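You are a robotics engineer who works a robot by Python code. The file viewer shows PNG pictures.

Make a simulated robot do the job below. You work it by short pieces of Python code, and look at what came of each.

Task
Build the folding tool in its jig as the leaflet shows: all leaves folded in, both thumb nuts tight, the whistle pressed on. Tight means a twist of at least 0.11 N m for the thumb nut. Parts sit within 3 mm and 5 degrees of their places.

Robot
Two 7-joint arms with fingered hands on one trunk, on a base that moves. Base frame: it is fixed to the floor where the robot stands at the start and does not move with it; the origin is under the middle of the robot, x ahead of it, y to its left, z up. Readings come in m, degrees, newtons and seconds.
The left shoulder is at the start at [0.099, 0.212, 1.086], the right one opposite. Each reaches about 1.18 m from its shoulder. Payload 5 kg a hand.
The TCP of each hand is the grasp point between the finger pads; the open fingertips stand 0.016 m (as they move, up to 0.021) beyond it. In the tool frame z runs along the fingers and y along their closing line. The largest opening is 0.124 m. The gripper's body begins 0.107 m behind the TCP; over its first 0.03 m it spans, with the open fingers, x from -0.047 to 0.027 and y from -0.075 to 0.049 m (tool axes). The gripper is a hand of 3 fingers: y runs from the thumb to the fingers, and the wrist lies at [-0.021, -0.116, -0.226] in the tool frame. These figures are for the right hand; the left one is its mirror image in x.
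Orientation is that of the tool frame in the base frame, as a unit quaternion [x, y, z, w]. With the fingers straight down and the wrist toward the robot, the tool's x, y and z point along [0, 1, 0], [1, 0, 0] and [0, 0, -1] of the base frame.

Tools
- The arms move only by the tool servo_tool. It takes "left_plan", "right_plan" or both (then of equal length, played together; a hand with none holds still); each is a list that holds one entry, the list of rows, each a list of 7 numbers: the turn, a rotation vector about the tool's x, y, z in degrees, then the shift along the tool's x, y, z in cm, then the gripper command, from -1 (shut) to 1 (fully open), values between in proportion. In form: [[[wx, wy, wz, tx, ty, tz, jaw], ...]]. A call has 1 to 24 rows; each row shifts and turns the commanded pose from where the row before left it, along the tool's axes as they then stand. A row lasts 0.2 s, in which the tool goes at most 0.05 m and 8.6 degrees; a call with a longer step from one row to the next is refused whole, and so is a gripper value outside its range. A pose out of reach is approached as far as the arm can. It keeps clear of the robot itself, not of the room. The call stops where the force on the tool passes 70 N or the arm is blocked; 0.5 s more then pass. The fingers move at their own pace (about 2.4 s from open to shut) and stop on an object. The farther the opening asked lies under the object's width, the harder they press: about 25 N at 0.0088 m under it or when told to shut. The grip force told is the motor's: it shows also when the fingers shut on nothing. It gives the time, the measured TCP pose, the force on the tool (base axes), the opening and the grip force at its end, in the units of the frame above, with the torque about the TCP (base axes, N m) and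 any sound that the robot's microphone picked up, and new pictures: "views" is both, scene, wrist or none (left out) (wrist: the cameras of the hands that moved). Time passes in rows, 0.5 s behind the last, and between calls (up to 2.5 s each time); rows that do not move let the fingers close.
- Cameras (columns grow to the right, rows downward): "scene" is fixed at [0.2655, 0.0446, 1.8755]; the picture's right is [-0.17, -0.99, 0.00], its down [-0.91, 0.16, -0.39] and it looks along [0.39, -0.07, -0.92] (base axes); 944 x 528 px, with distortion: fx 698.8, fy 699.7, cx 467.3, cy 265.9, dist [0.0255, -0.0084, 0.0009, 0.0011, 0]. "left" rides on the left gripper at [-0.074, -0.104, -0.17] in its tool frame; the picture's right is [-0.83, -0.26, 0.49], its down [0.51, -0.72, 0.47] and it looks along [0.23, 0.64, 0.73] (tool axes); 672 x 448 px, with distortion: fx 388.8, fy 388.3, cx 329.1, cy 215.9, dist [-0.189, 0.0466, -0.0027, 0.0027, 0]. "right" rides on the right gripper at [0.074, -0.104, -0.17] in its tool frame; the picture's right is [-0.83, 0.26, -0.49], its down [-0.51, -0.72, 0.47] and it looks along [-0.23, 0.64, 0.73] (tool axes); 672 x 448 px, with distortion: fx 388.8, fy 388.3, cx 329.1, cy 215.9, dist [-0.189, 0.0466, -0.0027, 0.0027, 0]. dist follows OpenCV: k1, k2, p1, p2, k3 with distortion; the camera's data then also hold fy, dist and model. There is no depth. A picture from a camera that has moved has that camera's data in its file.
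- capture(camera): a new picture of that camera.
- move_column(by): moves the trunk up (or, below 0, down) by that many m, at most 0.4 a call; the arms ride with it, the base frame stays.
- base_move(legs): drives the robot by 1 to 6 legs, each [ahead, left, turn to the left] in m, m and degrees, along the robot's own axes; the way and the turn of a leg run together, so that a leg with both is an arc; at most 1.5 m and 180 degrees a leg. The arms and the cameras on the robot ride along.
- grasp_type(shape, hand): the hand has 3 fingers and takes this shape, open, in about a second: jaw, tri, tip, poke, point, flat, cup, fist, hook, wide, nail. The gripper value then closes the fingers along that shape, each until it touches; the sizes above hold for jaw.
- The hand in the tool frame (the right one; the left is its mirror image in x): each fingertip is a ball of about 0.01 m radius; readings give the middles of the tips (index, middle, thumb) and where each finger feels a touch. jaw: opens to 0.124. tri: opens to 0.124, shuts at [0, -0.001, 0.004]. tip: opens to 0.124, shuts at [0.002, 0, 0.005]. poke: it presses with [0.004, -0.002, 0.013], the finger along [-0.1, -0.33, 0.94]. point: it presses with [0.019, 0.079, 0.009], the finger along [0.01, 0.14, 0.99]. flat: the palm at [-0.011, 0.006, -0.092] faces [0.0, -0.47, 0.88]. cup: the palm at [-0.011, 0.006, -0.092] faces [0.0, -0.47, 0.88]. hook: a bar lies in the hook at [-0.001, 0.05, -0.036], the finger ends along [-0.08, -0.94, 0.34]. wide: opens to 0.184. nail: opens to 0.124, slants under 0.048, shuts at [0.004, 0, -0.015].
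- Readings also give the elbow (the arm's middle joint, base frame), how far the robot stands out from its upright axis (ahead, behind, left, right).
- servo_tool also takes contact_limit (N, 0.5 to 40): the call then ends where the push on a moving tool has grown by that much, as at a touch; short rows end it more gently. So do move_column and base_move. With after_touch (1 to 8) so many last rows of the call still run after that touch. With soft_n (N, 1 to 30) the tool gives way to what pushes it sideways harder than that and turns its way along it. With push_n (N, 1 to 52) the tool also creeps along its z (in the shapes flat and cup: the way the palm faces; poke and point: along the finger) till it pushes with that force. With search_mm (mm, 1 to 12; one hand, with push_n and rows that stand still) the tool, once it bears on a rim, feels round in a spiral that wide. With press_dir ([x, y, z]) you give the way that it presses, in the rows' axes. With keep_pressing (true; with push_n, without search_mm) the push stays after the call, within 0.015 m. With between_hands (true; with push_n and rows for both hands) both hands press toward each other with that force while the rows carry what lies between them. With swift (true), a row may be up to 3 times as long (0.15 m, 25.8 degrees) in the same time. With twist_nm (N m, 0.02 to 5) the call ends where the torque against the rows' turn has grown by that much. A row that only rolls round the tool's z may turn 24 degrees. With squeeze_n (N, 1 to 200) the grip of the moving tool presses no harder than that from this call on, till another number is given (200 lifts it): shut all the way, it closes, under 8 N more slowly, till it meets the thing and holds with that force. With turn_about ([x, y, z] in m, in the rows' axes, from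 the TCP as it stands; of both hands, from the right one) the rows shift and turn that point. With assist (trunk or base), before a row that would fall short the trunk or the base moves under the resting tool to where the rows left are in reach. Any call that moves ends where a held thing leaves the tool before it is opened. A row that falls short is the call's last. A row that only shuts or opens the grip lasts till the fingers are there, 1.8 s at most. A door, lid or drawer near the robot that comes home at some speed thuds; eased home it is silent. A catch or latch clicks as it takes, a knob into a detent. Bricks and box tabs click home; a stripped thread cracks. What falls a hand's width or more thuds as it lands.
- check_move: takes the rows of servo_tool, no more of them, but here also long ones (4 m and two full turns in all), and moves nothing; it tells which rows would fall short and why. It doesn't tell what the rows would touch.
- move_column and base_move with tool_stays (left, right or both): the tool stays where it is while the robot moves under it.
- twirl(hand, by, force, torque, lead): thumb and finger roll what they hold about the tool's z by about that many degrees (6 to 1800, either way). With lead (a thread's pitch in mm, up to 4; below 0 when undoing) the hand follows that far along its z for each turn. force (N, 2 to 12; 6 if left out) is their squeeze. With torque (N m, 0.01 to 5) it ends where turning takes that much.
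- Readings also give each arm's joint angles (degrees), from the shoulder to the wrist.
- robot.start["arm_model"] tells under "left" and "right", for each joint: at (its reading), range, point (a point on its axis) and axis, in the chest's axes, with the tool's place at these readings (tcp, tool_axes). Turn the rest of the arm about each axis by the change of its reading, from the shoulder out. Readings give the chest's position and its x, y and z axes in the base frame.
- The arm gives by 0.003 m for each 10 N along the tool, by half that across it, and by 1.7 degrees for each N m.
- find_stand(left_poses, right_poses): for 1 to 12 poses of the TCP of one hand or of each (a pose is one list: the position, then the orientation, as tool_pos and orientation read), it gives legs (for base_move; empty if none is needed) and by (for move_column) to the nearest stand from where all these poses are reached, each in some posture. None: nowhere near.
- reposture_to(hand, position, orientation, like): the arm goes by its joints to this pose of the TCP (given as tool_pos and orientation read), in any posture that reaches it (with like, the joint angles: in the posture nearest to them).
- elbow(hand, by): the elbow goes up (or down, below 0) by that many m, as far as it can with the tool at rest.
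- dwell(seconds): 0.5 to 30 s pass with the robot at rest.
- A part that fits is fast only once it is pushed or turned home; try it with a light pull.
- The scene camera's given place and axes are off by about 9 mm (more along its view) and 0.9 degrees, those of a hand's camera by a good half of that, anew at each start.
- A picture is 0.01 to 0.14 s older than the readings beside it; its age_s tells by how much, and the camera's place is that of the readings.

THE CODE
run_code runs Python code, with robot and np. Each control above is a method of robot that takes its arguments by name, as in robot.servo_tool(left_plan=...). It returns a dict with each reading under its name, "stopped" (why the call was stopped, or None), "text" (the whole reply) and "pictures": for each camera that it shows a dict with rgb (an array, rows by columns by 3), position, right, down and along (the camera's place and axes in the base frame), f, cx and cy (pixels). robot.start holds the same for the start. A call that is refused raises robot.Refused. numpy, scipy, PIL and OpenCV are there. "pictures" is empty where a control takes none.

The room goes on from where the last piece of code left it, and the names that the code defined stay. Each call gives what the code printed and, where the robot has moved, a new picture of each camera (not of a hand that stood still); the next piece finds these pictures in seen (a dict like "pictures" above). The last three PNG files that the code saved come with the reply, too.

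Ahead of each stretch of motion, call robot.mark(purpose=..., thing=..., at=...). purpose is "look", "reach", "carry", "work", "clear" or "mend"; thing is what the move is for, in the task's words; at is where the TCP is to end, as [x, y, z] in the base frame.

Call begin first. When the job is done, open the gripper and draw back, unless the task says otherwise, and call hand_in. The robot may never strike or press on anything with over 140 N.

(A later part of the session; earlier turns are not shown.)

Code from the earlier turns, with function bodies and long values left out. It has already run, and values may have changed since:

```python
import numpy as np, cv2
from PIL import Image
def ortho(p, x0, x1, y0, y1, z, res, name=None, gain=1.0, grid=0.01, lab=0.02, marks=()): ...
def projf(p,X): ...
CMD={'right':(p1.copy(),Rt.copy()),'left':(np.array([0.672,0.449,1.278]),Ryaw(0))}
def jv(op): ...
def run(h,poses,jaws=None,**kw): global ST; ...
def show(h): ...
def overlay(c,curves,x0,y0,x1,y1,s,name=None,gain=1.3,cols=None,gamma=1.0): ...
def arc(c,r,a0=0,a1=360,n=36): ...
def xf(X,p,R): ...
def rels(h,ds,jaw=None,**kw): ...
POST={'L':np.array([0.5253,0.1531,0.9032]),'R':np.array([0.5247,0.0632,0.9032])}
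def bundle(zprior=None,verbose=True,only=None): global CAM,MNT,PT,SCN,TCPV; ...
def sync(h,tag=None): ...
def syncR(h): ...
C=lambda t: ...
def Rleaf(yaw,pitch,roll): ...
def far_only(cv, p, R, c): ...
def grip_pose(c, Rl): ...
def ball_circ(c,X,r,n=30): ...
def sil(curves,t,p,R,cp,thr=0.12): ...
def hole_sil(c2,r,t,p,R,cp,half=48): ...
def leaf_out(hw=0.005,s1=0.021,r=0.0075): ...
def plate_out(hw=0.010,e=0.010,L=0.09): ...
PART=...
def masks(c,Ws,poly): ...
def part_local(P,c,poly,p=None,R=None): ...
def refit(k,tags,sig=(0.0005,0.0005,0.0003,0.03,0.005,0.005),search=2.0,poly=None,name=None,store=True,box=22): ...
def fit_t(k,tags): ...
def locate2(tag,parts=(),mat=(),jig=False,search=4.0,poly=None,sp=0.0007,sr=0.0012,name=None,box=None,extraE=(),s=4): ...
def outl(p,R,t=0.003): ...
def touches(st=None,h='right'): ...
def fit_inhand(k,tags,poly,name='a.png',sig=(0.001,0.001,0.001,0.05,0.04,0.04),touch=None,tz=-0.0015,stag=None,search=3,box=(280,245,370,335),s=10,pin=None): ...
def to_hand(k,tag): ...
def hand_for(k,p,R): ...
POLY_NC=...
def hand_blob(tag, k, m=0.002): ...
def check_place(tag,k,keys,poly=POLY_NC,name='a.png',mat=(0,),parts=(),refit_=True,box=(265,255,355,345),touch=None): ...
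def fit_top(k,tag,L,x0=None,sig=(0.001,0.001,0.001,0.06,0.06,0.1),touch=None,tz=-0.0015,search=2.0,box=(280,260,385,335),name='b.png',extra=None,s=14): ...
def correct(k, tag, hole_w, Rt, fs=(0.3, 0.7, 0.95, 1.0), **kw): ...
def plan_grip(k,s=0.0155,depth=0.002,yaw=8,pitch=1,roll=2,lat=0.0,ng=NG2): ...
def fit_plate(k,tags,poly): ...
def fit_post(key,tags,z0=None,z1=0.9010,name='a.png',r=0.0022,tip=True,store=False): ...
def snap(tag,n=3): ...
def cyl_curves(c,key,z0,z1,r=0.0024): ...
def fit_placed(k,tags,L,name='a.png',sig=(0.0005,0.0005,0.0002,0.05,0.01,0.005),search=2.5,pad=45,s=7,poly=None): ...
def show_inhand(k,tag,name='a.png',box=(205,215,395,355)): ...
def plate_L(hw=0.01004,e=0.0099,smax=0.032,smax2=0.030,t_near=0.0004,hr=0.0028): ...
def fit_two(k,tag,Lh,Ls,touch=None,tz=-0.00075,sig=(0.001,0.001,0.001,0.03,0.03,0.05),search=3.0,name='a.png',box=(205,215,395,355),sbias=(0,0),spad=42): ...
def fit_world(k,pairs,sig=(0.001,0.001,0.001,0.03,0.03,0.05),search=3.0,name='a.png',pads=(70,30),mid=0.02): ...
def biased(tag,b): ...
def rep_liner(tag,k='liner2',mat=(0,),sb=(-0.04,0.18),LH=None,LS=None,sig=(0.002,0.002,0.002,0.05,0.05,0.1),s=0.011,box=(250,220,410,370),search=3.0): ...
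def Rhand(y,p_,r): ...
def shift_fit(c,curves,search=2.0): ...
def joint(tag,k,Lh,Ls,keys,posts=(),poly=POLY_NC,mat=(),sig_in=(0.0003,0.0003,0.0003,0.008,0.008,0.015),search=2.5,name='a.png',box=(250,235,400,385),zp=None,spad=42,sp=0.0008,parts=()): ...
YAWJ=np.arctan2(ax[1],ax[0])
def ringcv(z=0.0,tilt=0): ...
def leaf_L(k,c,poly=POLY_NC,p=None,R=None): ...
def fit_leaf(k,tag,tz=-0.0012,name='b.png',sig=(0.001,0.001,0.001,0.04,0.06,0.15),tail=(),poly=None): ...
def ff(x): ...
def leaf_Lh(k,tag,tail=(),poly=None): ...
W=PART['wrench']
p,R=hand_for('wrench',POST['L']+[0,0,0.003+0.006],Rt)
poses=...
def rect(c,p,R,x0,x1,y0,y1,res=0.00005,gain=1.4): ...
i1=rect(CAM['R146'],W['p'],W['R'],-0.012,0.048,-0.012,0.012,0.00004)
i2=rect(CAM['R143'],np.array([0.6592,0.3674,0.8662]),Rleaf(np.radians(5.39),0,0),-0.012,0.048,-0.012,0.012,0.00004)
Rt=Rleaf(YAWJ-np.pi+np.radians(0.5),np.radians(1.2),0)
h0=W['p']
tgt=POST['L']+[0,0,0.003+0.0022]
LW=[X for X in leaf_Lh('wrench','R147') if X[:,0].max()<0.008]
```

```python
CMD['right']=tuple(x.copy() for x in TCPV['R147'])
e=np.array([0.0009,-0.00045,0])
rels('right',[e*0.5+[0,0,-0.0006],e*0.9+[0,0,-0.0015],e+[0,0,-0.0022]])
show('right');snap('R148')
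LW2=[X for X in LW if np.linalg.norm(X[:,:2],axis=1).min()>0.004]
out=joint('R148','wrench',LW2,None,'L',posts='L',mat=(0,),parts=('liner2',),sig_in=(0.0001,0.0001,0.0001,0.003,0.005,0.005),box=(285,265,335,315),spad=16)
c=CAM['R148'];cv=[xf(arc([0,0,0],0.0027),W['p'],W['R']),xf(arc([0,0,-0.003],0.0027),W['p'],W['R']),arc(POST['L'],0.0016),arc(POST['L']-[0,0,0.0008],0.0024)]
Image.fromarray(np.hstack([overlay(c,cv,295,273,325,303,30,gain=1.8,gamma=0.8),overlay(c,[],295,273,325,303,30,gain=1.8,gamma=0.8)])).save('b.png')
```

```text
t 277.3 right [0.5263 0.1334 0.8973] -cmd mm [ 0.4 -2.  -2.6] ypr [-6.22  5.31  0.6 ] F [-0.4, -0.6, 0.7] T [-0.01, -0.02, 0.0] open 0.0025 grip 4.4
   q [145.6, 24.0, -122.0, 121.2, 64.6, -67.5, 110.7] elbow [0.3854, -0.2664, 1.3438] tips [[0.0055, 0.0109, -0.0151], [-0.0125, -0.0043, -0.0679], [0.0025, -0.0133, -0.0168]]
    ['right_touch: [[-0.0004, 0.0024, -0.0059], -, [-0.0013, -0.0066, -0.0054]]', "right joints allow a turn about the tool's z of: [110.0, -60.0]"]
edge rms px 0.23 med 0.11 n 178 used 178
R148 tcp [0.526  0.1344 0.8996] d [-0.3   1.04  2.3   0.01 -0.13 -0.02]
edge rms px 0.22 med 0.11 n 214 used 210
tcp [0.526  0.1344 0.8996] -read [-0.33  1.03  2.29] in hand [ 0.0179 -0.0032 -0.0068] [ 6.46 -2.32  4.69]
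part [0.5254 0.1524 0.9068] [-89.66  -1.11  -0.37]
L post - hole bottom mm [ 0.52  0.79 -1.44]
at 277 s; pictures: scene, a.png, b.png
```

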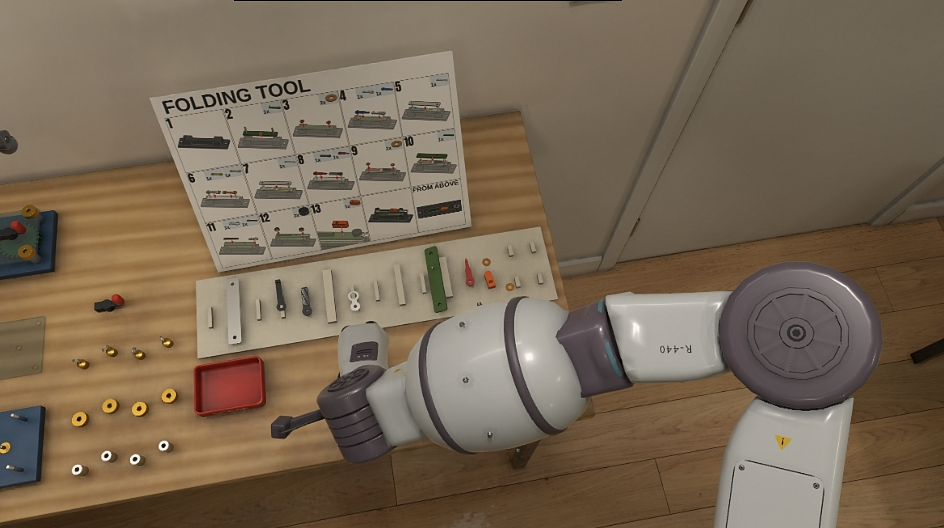

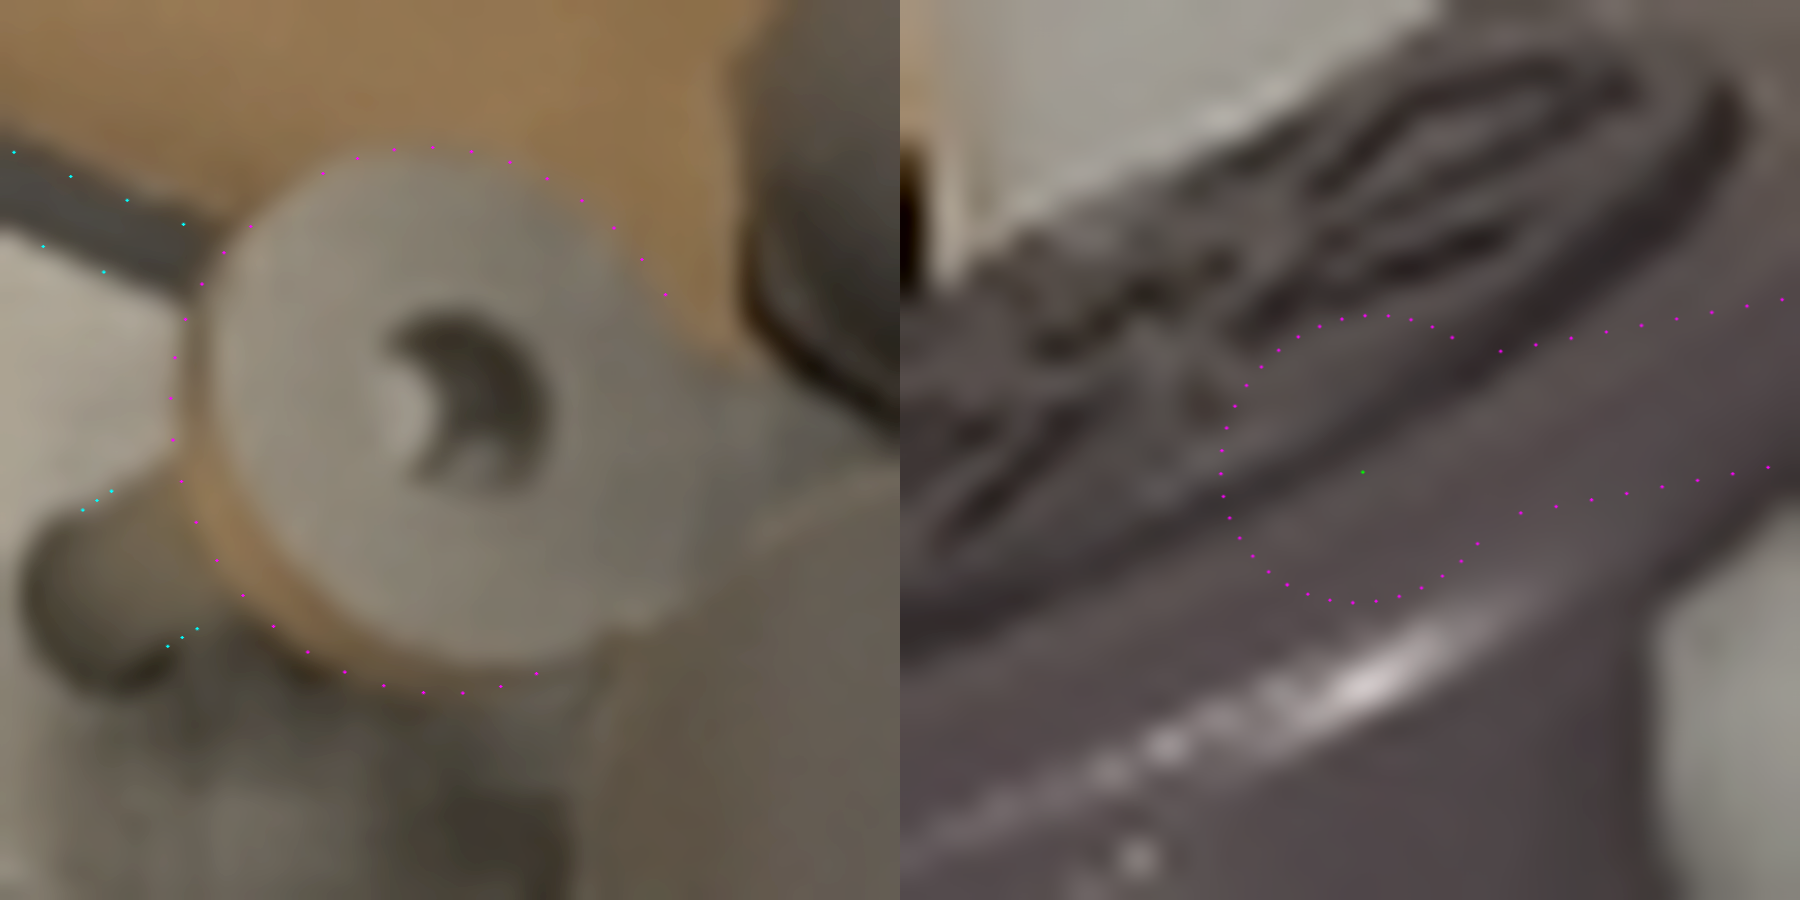

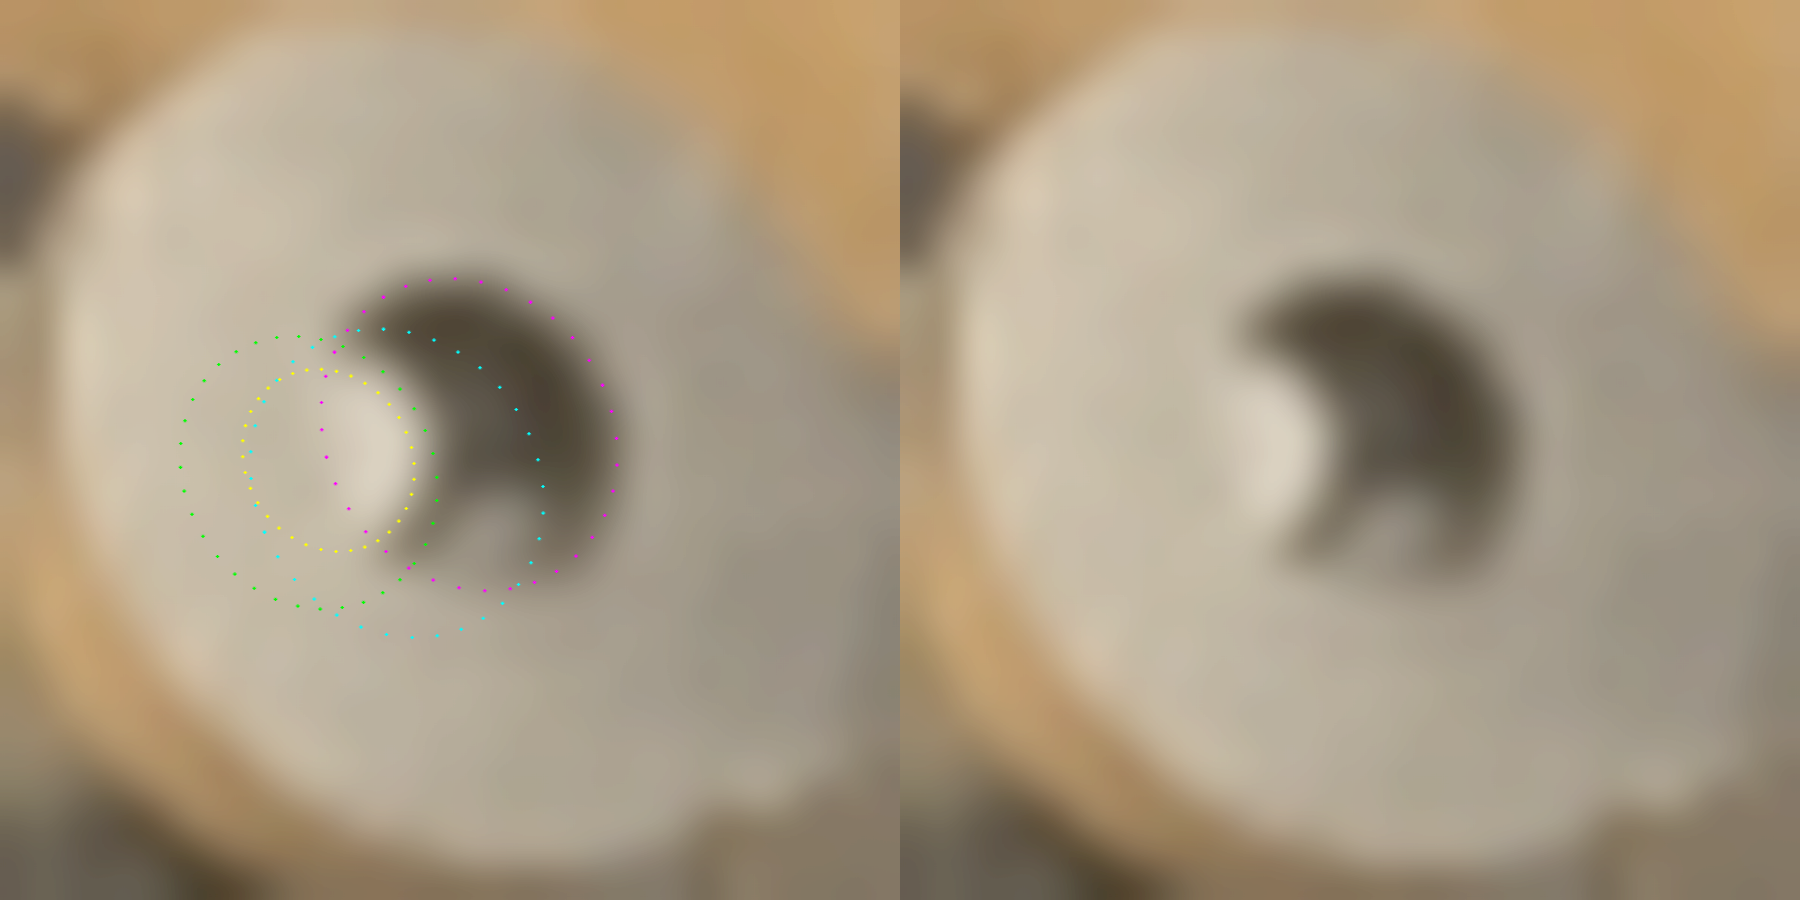

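```python
CMD['right']=tuple(x.copy() for x in TCPV['R148'])
e=np.array([0.00025,0.0007,-0.0002])
rels('right',[e*0.6,e])
show('right');snap('R149')
out=joint('R149','wrench',LW2,None,'L',posts='L',mat=(0,),parts=('liner2',),sig_in=(0.0001,0.0001,0.0001,0.003,0.005,0.005),box=(285,265,335,315),spad=16,name=None)
def holeview(tag,k,key,name='b.png'):
    P=PART[k];c=CAM[tag];cv=[xf(arc([0,0,0],0.0027),P['p'],P['R']),xf(arc([0,0,-P['t']],0.0027),P['p'],P['R']),arc(POST[key],0.0016),arc(POST[key]-[0,0,0.0008],0.0024)]
    u,v=np.round(projf(c,P['p'])[0]).astype(int)
    Image.fromarray(np.hstack([overlay(c,cv,u-20,v-20,u+20,v+20,20,gain=1.6,gamma=0.8),overlay(c,[],u-20,v-20,u+20,v+20,20,gain=1.6,gamma=0.8)])).save(name)
holeview('R149','wrench','L')
```

```text
t 277.8 right [0.528  0.1347 0.8975] -cmd mm [ 1.8 -0.4 -1.9] ypr [-6.3   5.16  0.77] F [0.3, 0.1, -0.1] T [-0.01, -0.02, -0.02] open 0.0025 grip 4.7
   q [145.6, 23.9, -122.0, 121.1, 64.6, -67.5, 110.7] elbow [0.3857, -0.2687, 1.3419] tips [[0.0055, 0.0109, -0.0151], [-0.0125, -0.0043, -0.0679], [0.0025, -0.0133, -0.0168]]
    ['right_touch: [[-0.0005, 0.0024, -0.0063], -, [-0.0011, -0.0063, -0.0058]]', "right joints allow a turn about the tool's z of: [110.0, -60.0]"]
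edge rms px 0.22 med 0.12 n 175 used 172
R149 tcp [0.5263 0.1353 0.8992] d [-1.7   0.61  1.74 -0.07 -0.08  0.08]
edge rms px 0.22 med 0.12 n 205 used 198
tcp [0.5263 0.1353 0.8993] -read [-1.73  0.63  1.78] in hand [ 0.0178 -0.0032 -0.0068] [ 6.46 -2.32  4.67]
part [0.5257 0.1533 0.9065] [-89.64  -1.05  -0.27]
L post - hole bottom mm [ 0.23 -0.08 -1.15]
at 278 s; pictures: scene, b.png
```

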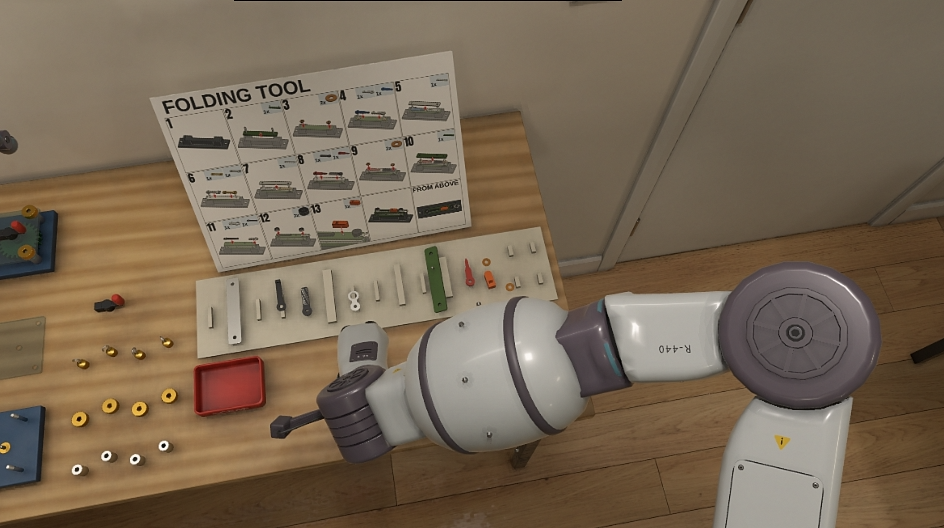

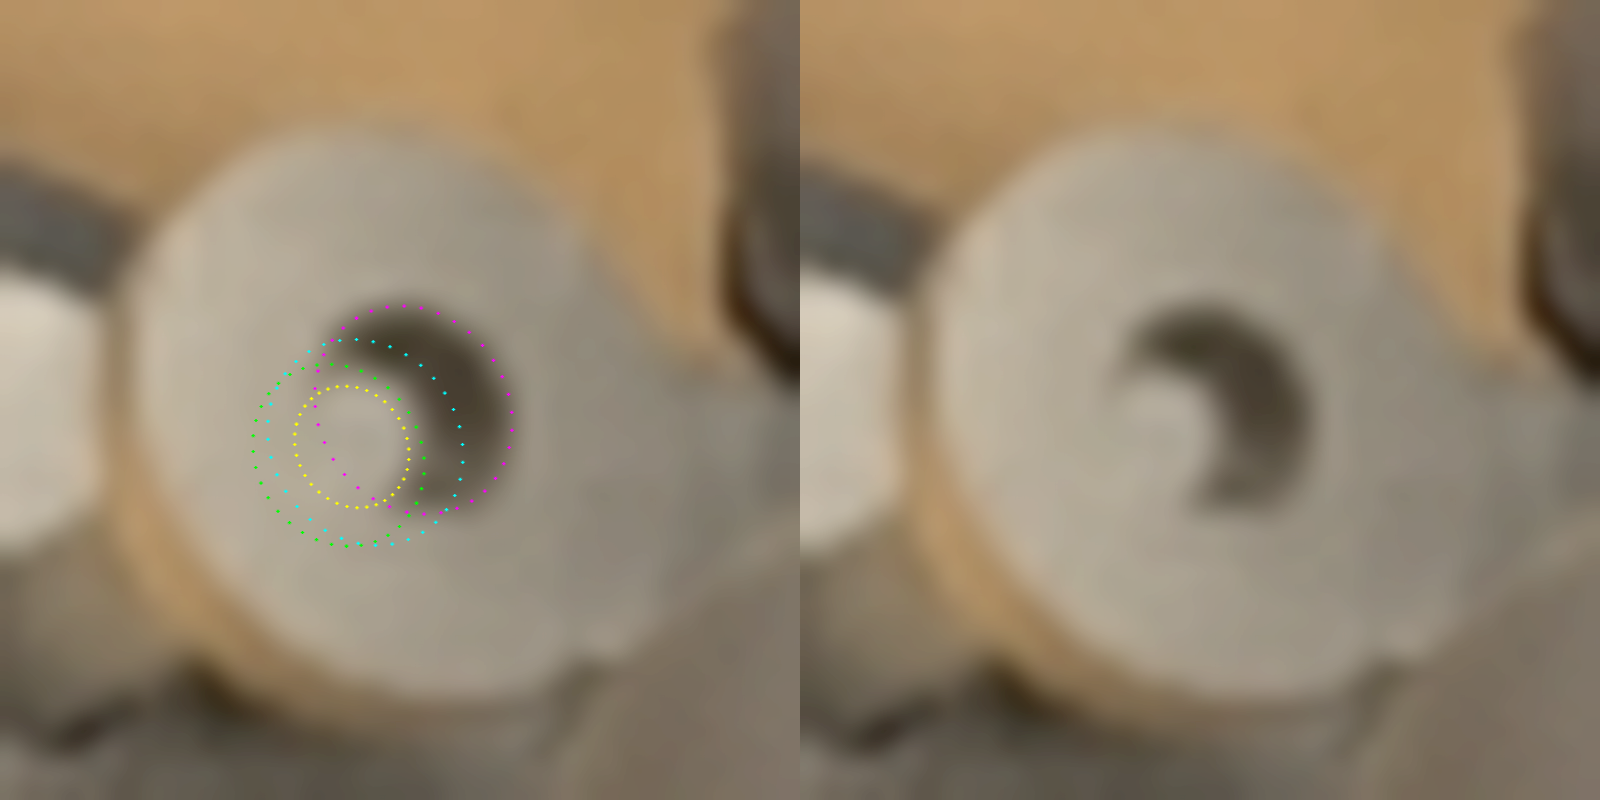

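```python
CMD['right']=tuple(x.copy() for x in TCPV['R149'])
e=np.array([0.0,0.0002,0])
rels('right',[e+[0,0,-z] for z in (0.0007,0.0015,0.0024,0.0033,0.0043,0.0054)],contact_limit=2.0)
show('right');snap('R150')
out=joint('R150','wrench',LW2,None,'L',posts='L',mat=(0,),parts=('liner2',),sig_in=(0.0004,0.0004,0.0004,0.02,0.04,0.04),box=(265,250,385,370),spad=16)
holeview('R150','wrench','L')
```

```text
t 279.5 right [0.527  0.1354 0.8911] -cmd mm [ 0.7 -0.1 -2.8] ypr [-6.3   5.16  0.77] F [0.6, 0.2, -0.1] T [0.01, -0.02, -0.02] open 0.0025 grip 5.7
   q [144.8, 23.4, -122.6, 120.8, 63.7, -67.1, 111.3] elbow [0.3864, -0.2667, 1.3416] tips [[0.0055, 0.0109, -0.0151], [-0.0125, -0.0043, -0.0679], [0.0029, -0.0135, -0.0171]]
    ['right_touch: [[-0.0004, 0.0033, -0.0056], -, [0.0003, -0.0063, -0.0068]]', "right joints allow a turn about the tool's z of: [110.0, -60.0]"]
edge rms px 0.21 med 0.12 n 168 used 168
R150 tcp [0.5268 0.1359 0.8932] d [-0.19  0.5   2.13 -0.08 -0.14  0.08]
edge rms px 0.19 med 0.10 n 198 used 198
tcp [0.5268 0.1359 0.8932] -read [-0.21  0.51  2.11] in hand [ 0.0177 -0.0028 -0.007 ] [ 6.46 -1.96  3.87]
part [0.5265 0.1536 0.9006] [-89.68  -0.71  -0.99]
L post - hole bottom mm [-0.58 -0.49  4.78]
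at 280 s; pictures: scene, right, a.png, b.png
```

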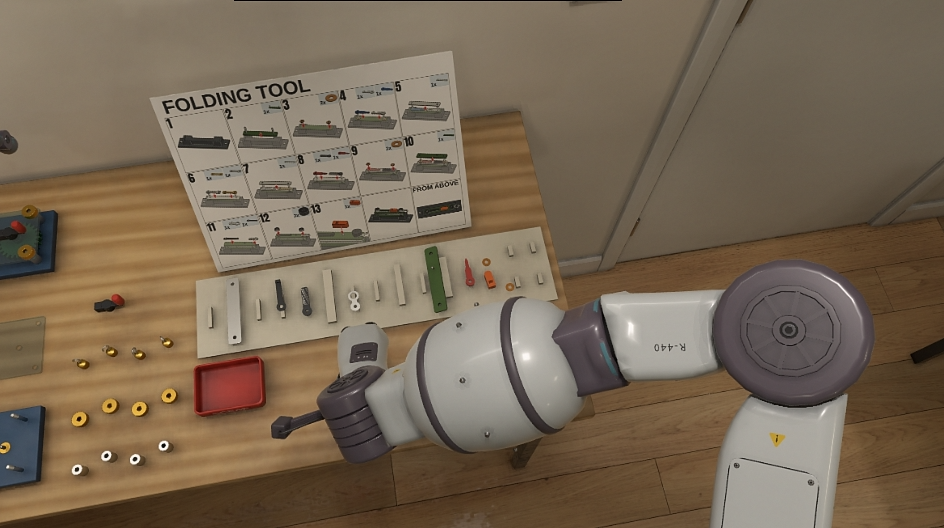

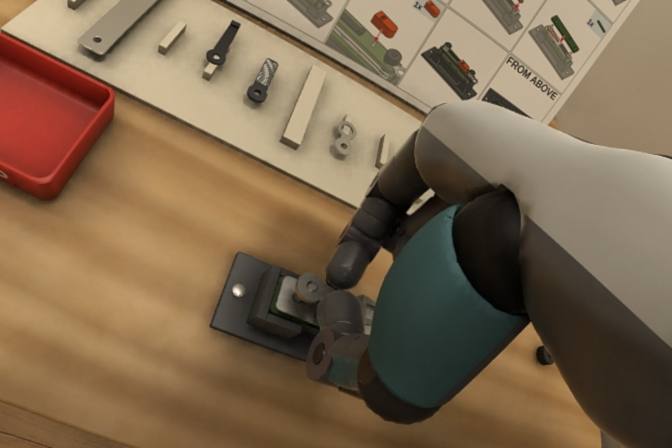

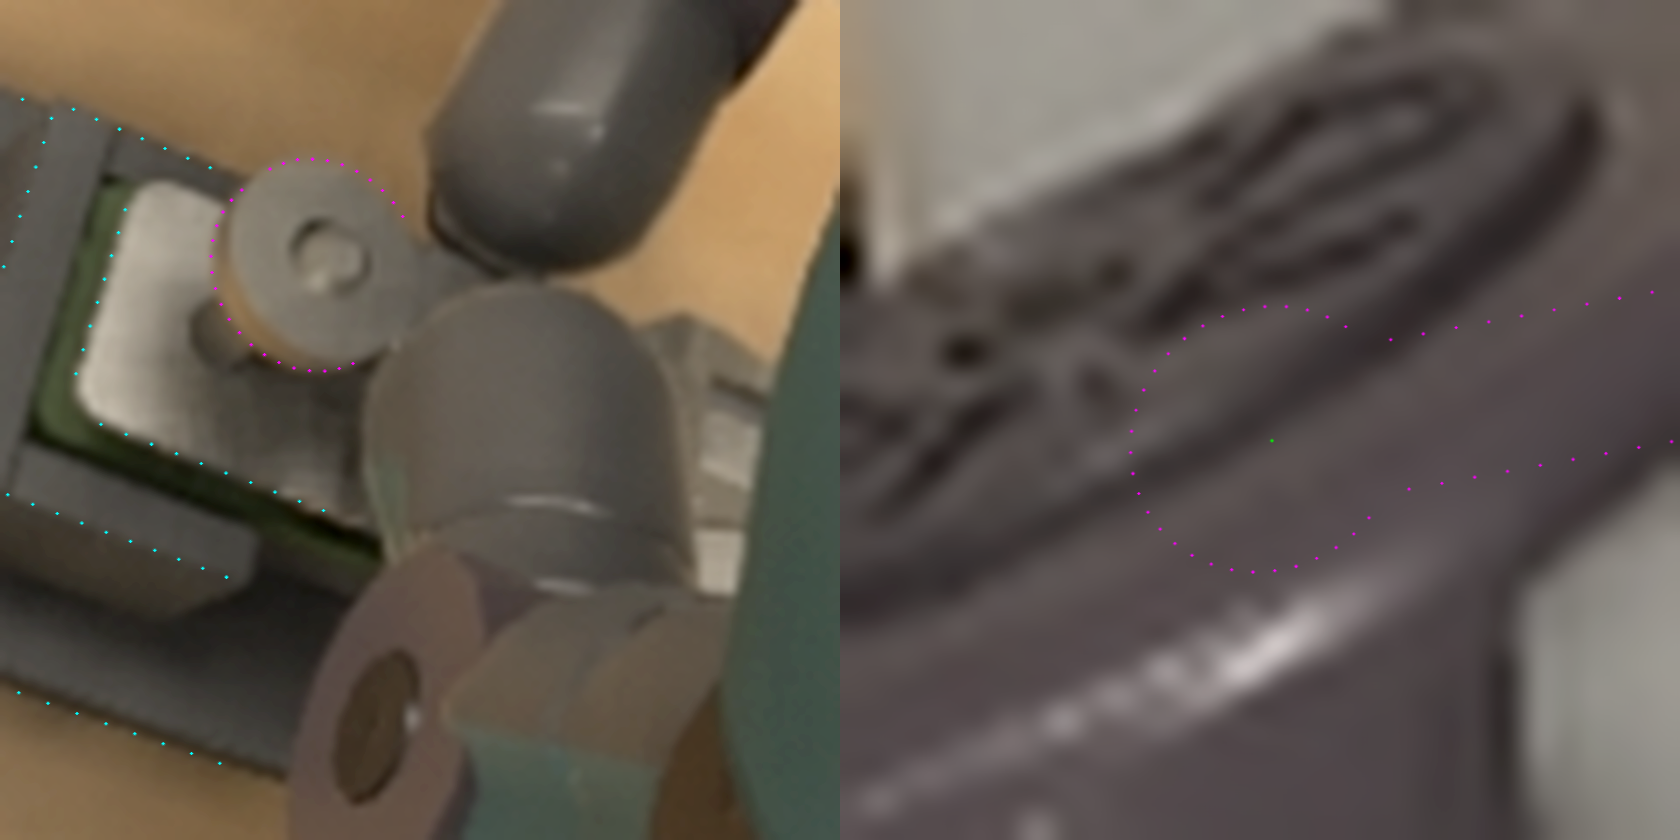

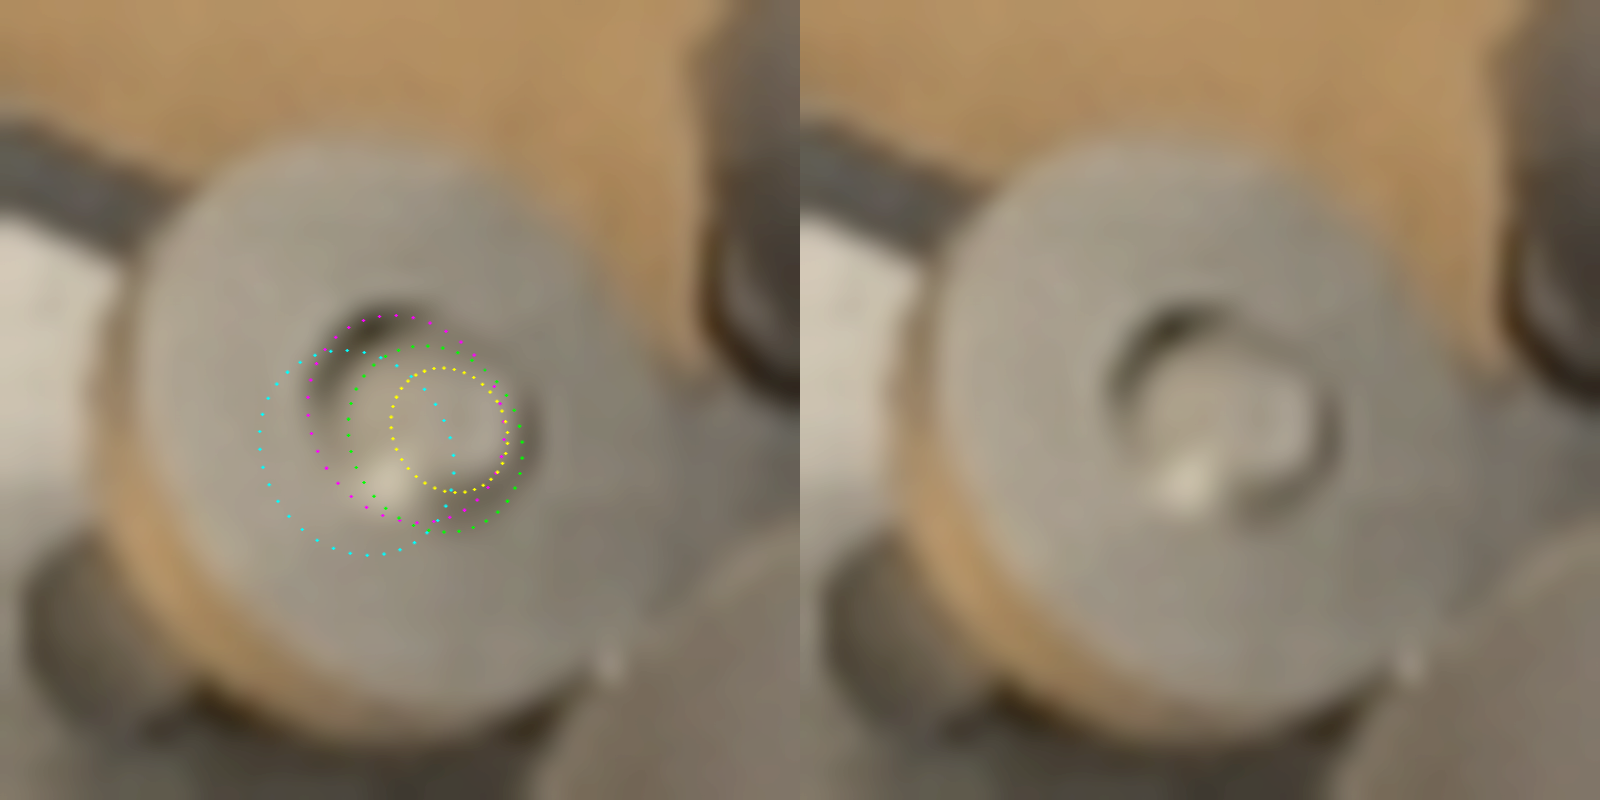

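```python
Rt=Rleaf(YAWJ-np.pi+np.radians(0.3),np.radians(1.5),0)
correct('wrench','R150',[POST['L'][0]+0.0002,POST['L'][1]+0.0002,0.8817+0.003+0.0004],Rt,fs=(0.06,0.17,0.3,0.44,0.58,0.71,0.82,0.91,0.96,1.0),contact_limit=2.5)
show('right');print(touches());snap('R151')
out=joint('R151','wrench',LW2,None,'L',mat=(0,),sig_in=(0.0004,0.0004,0.0004,0.02,0.04,0.04),box=(265,250,385,370),spad=16)
```

```text
!! stopped in row 10 (right hand): the force on the tool changed by as much as was asked; the commanded pose now lies on the row's line, as far along as the tool got []
t 282.2 right [0.5263 0.1351 0.8778] -cmd mm [-0.2 -0.4 -0.1] ypr [-6.41  4.14  0.01] F [0.3, -0.2, 1.1] T [0.02, -0.05, 0.01] open 0.0021 grip 5.1
   q [143.5, 22.8, -123.2, 121.0, 61.2, -68.0, 113.0] elbow [0.3929, -0.2544, 1.3316] tips [[0.0055, 0.0109, -0.0151], [-0.0131, -0.0041, -0.0692], [0.0021, -0.013, -0.018]]
    ['right_touch: [[0.0024, 0.004, -0.0055], -, [0.0007, -0.0047, -0.006]]', "right joints allow a turn about the tool's z of: [110.0, -60.0]", "stopped in row 10 (right hand): the force on the tool changed by as much as was asked; the commanded pose now lies on the row's line, as far along as the tool got"]
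[array([ 0.0024,  0.004 , -0.0055]), None, array([ 0.0007, -0.0047, -0.006 ])]
edge rms px 0.21 med 0.12 n 153 used 149
R151 tcp [0.5256 0.136  0.8795] d [-0.7   0.87  1.74  0.   -0.14  0.03]
edge rms px 0.20 med 0.12 n 183 used 175
tcp [0.5256 0.136  0.8795] -read [-0.71  0.86  1.67] in hand [ 0.0173 -0.0026 -0.0073] [ 6.52 -1.07  3.77]
part [0.5255 0.1534 0.8869] [-89.79  -0.58  -0.17]
L post - hole bottom mm [ 0.44 -0.27 18.5 ]
at 282 s; pictures: scene, right, a.png
```

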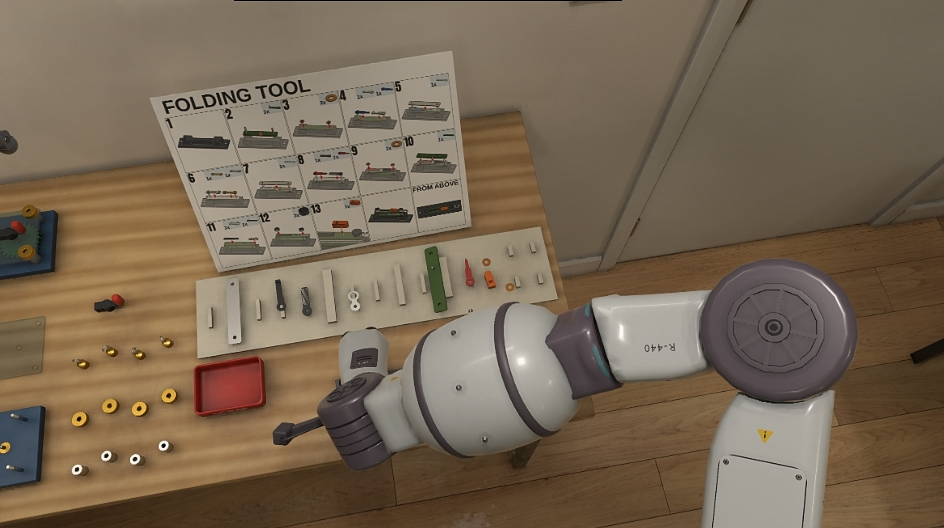

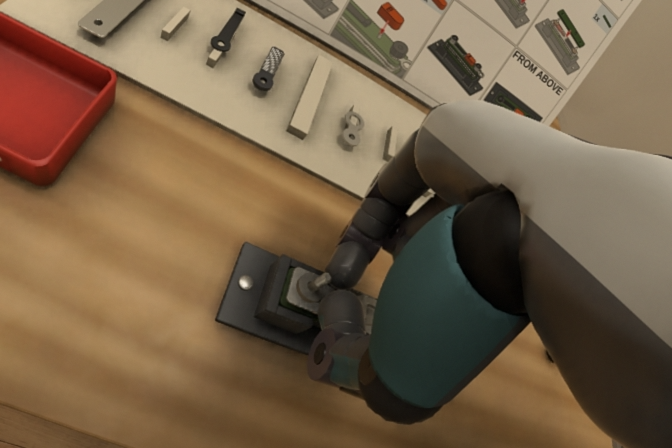

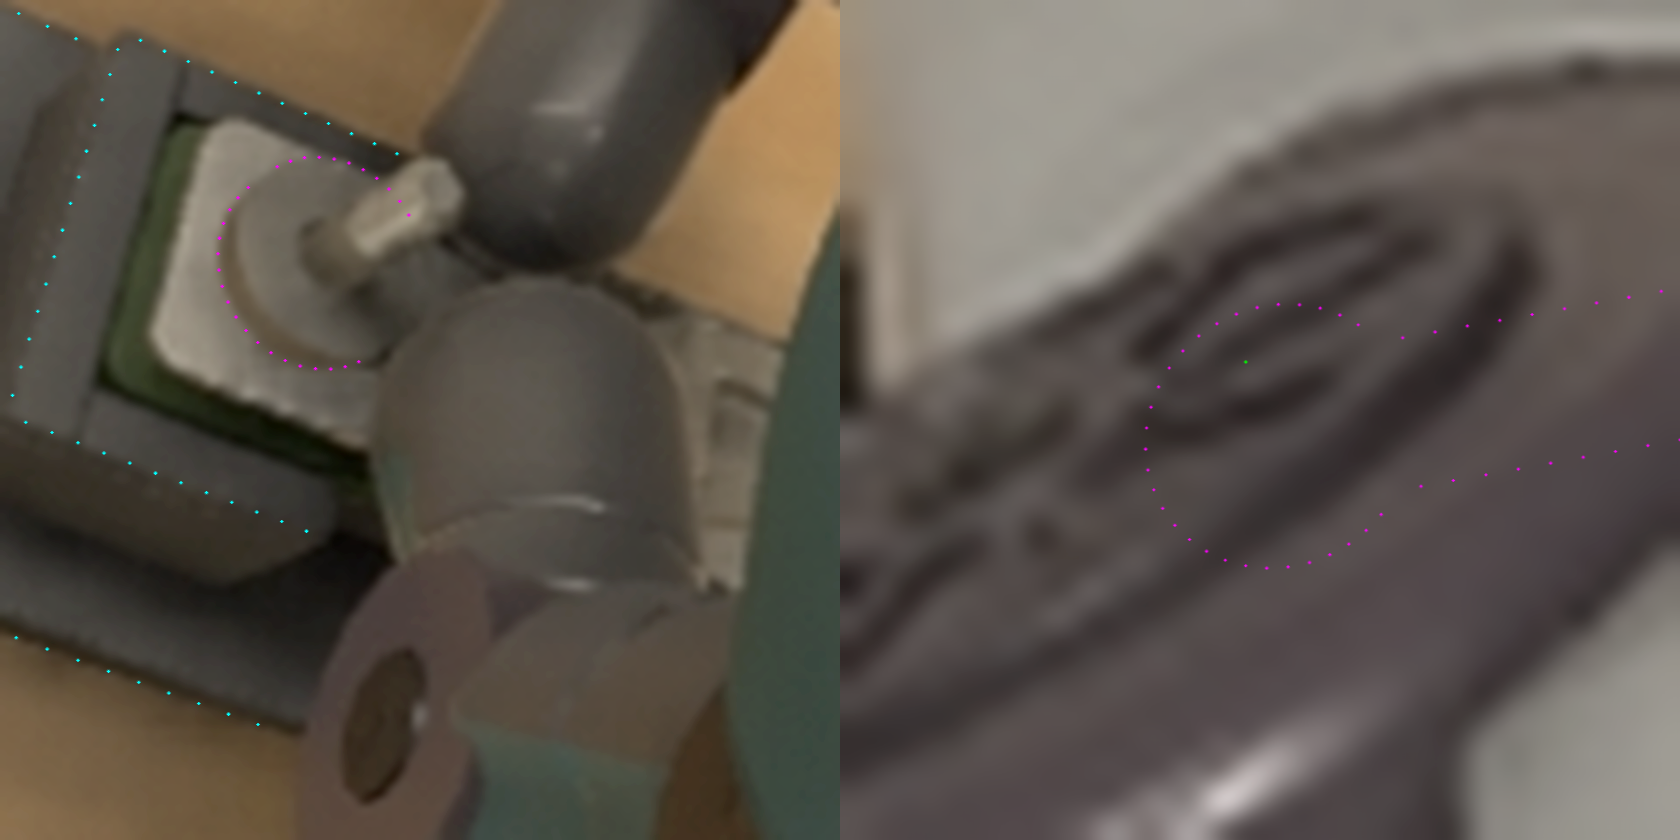

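```python
sync('right');syncR('right');p0,R0=CMD['right']
robot.mark(purpose='clear',thing='spanner',at=[float(x) for x in p0+[0,0,0.036]])
rels('right',[[0,0,0.0002],[0,0,0.0004],[0,0,0.0006],[0,0,0.004],[0,0,0.012],[0.001,0.001,0.024],[0.004,0.004,0.036]],jaw=jv(0.013))
show('right');snap('R152')
tp,tR,E=locate2('R152',(),mat=(0,),jig=True,poly=POLY_NC,search=4.5)
W['p']=np.array([POST['L'][0],POST['L'][1],0.8847]);W['R']=Rleaf(YAWJ-np.pi,0,0)
Image.fromarray(rect(CAM['R152'],W['p'],W['R'],-0.015,0.048,-0.014,0.014,0.00004)).save('b.png')
```

```text
t 284.9 right [0.5321 0.1394 0.9141] -cmd mm [1.8 0.3 0.3] ypr [-6.41  4.14  0.01] F [-0.2, 0.2, 0.2] T [-0.05, 0.02, 0.0] open 0.0126 grip 0.2
   q [146.2, 23.2, -121.3, 120.5, 65.4, -68.4, 110.1] elbow [0.3833, -0.2613, 1.3534] tips [[0.0052, 0.0169, -0.0141], [-0.0133, -0.0048, -0.0576], [0.0034, -0.0175, -0.0169]]
    ["right joints allow a turn about the tool's z of: [110.0, -60.0]"]
edge rms px 0.18 med 0.11 n 159 used 159
R152 tcp [0.5309 0.14   0.9161] d [-1.22  0.57  2.02 -0.   -0.1   0.05]
at 285 s; pictures: scene, right, b.png
```

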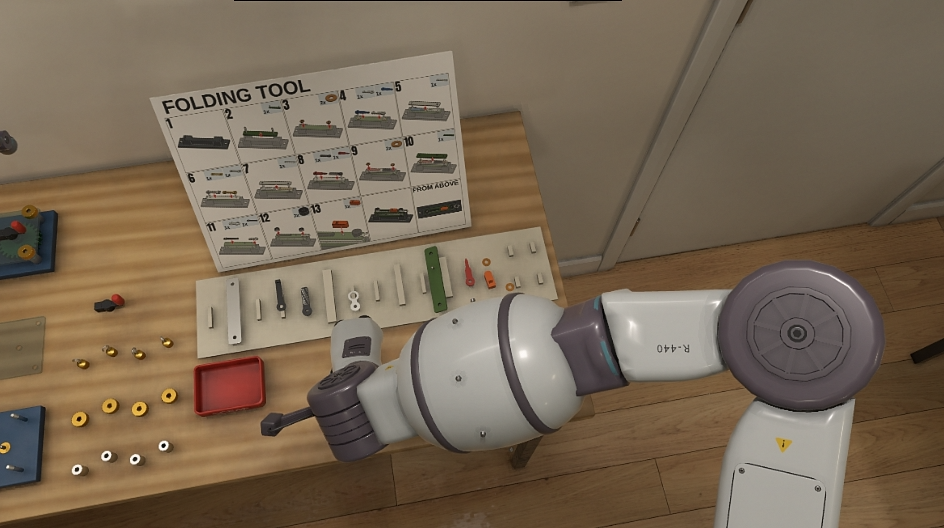

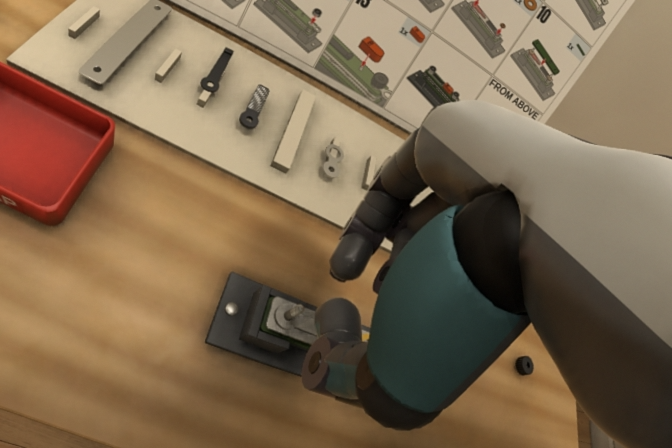

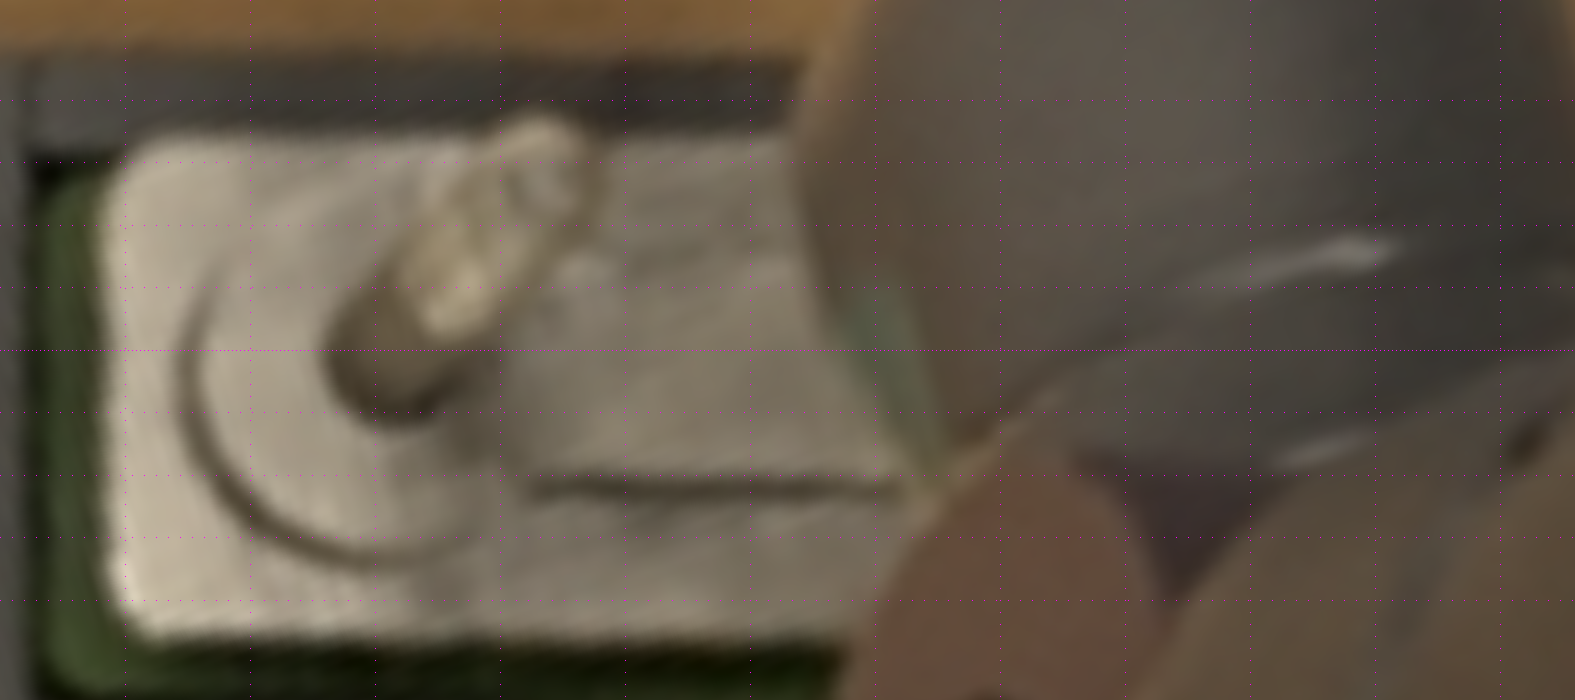

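```python
STACKZ=0.8847
i1=ortho(CAM['SR152'],0.62,0.76,0.24,0.40,0.8633,0.00018,'a.png',gain=1.1)
i2=ortho(CAM['R152'],0.62,0.76,0.24,0.40,0.8633,0.00018,'b.png',gain=1.1)
Image.fromarray(np.hstack([np.array(Image.open('a.png')),np.array(Image.open('b.png'))])).save('a.png')
import os;os.remove('b.png')
```

```text
at 285 s; pictures: a.png
```

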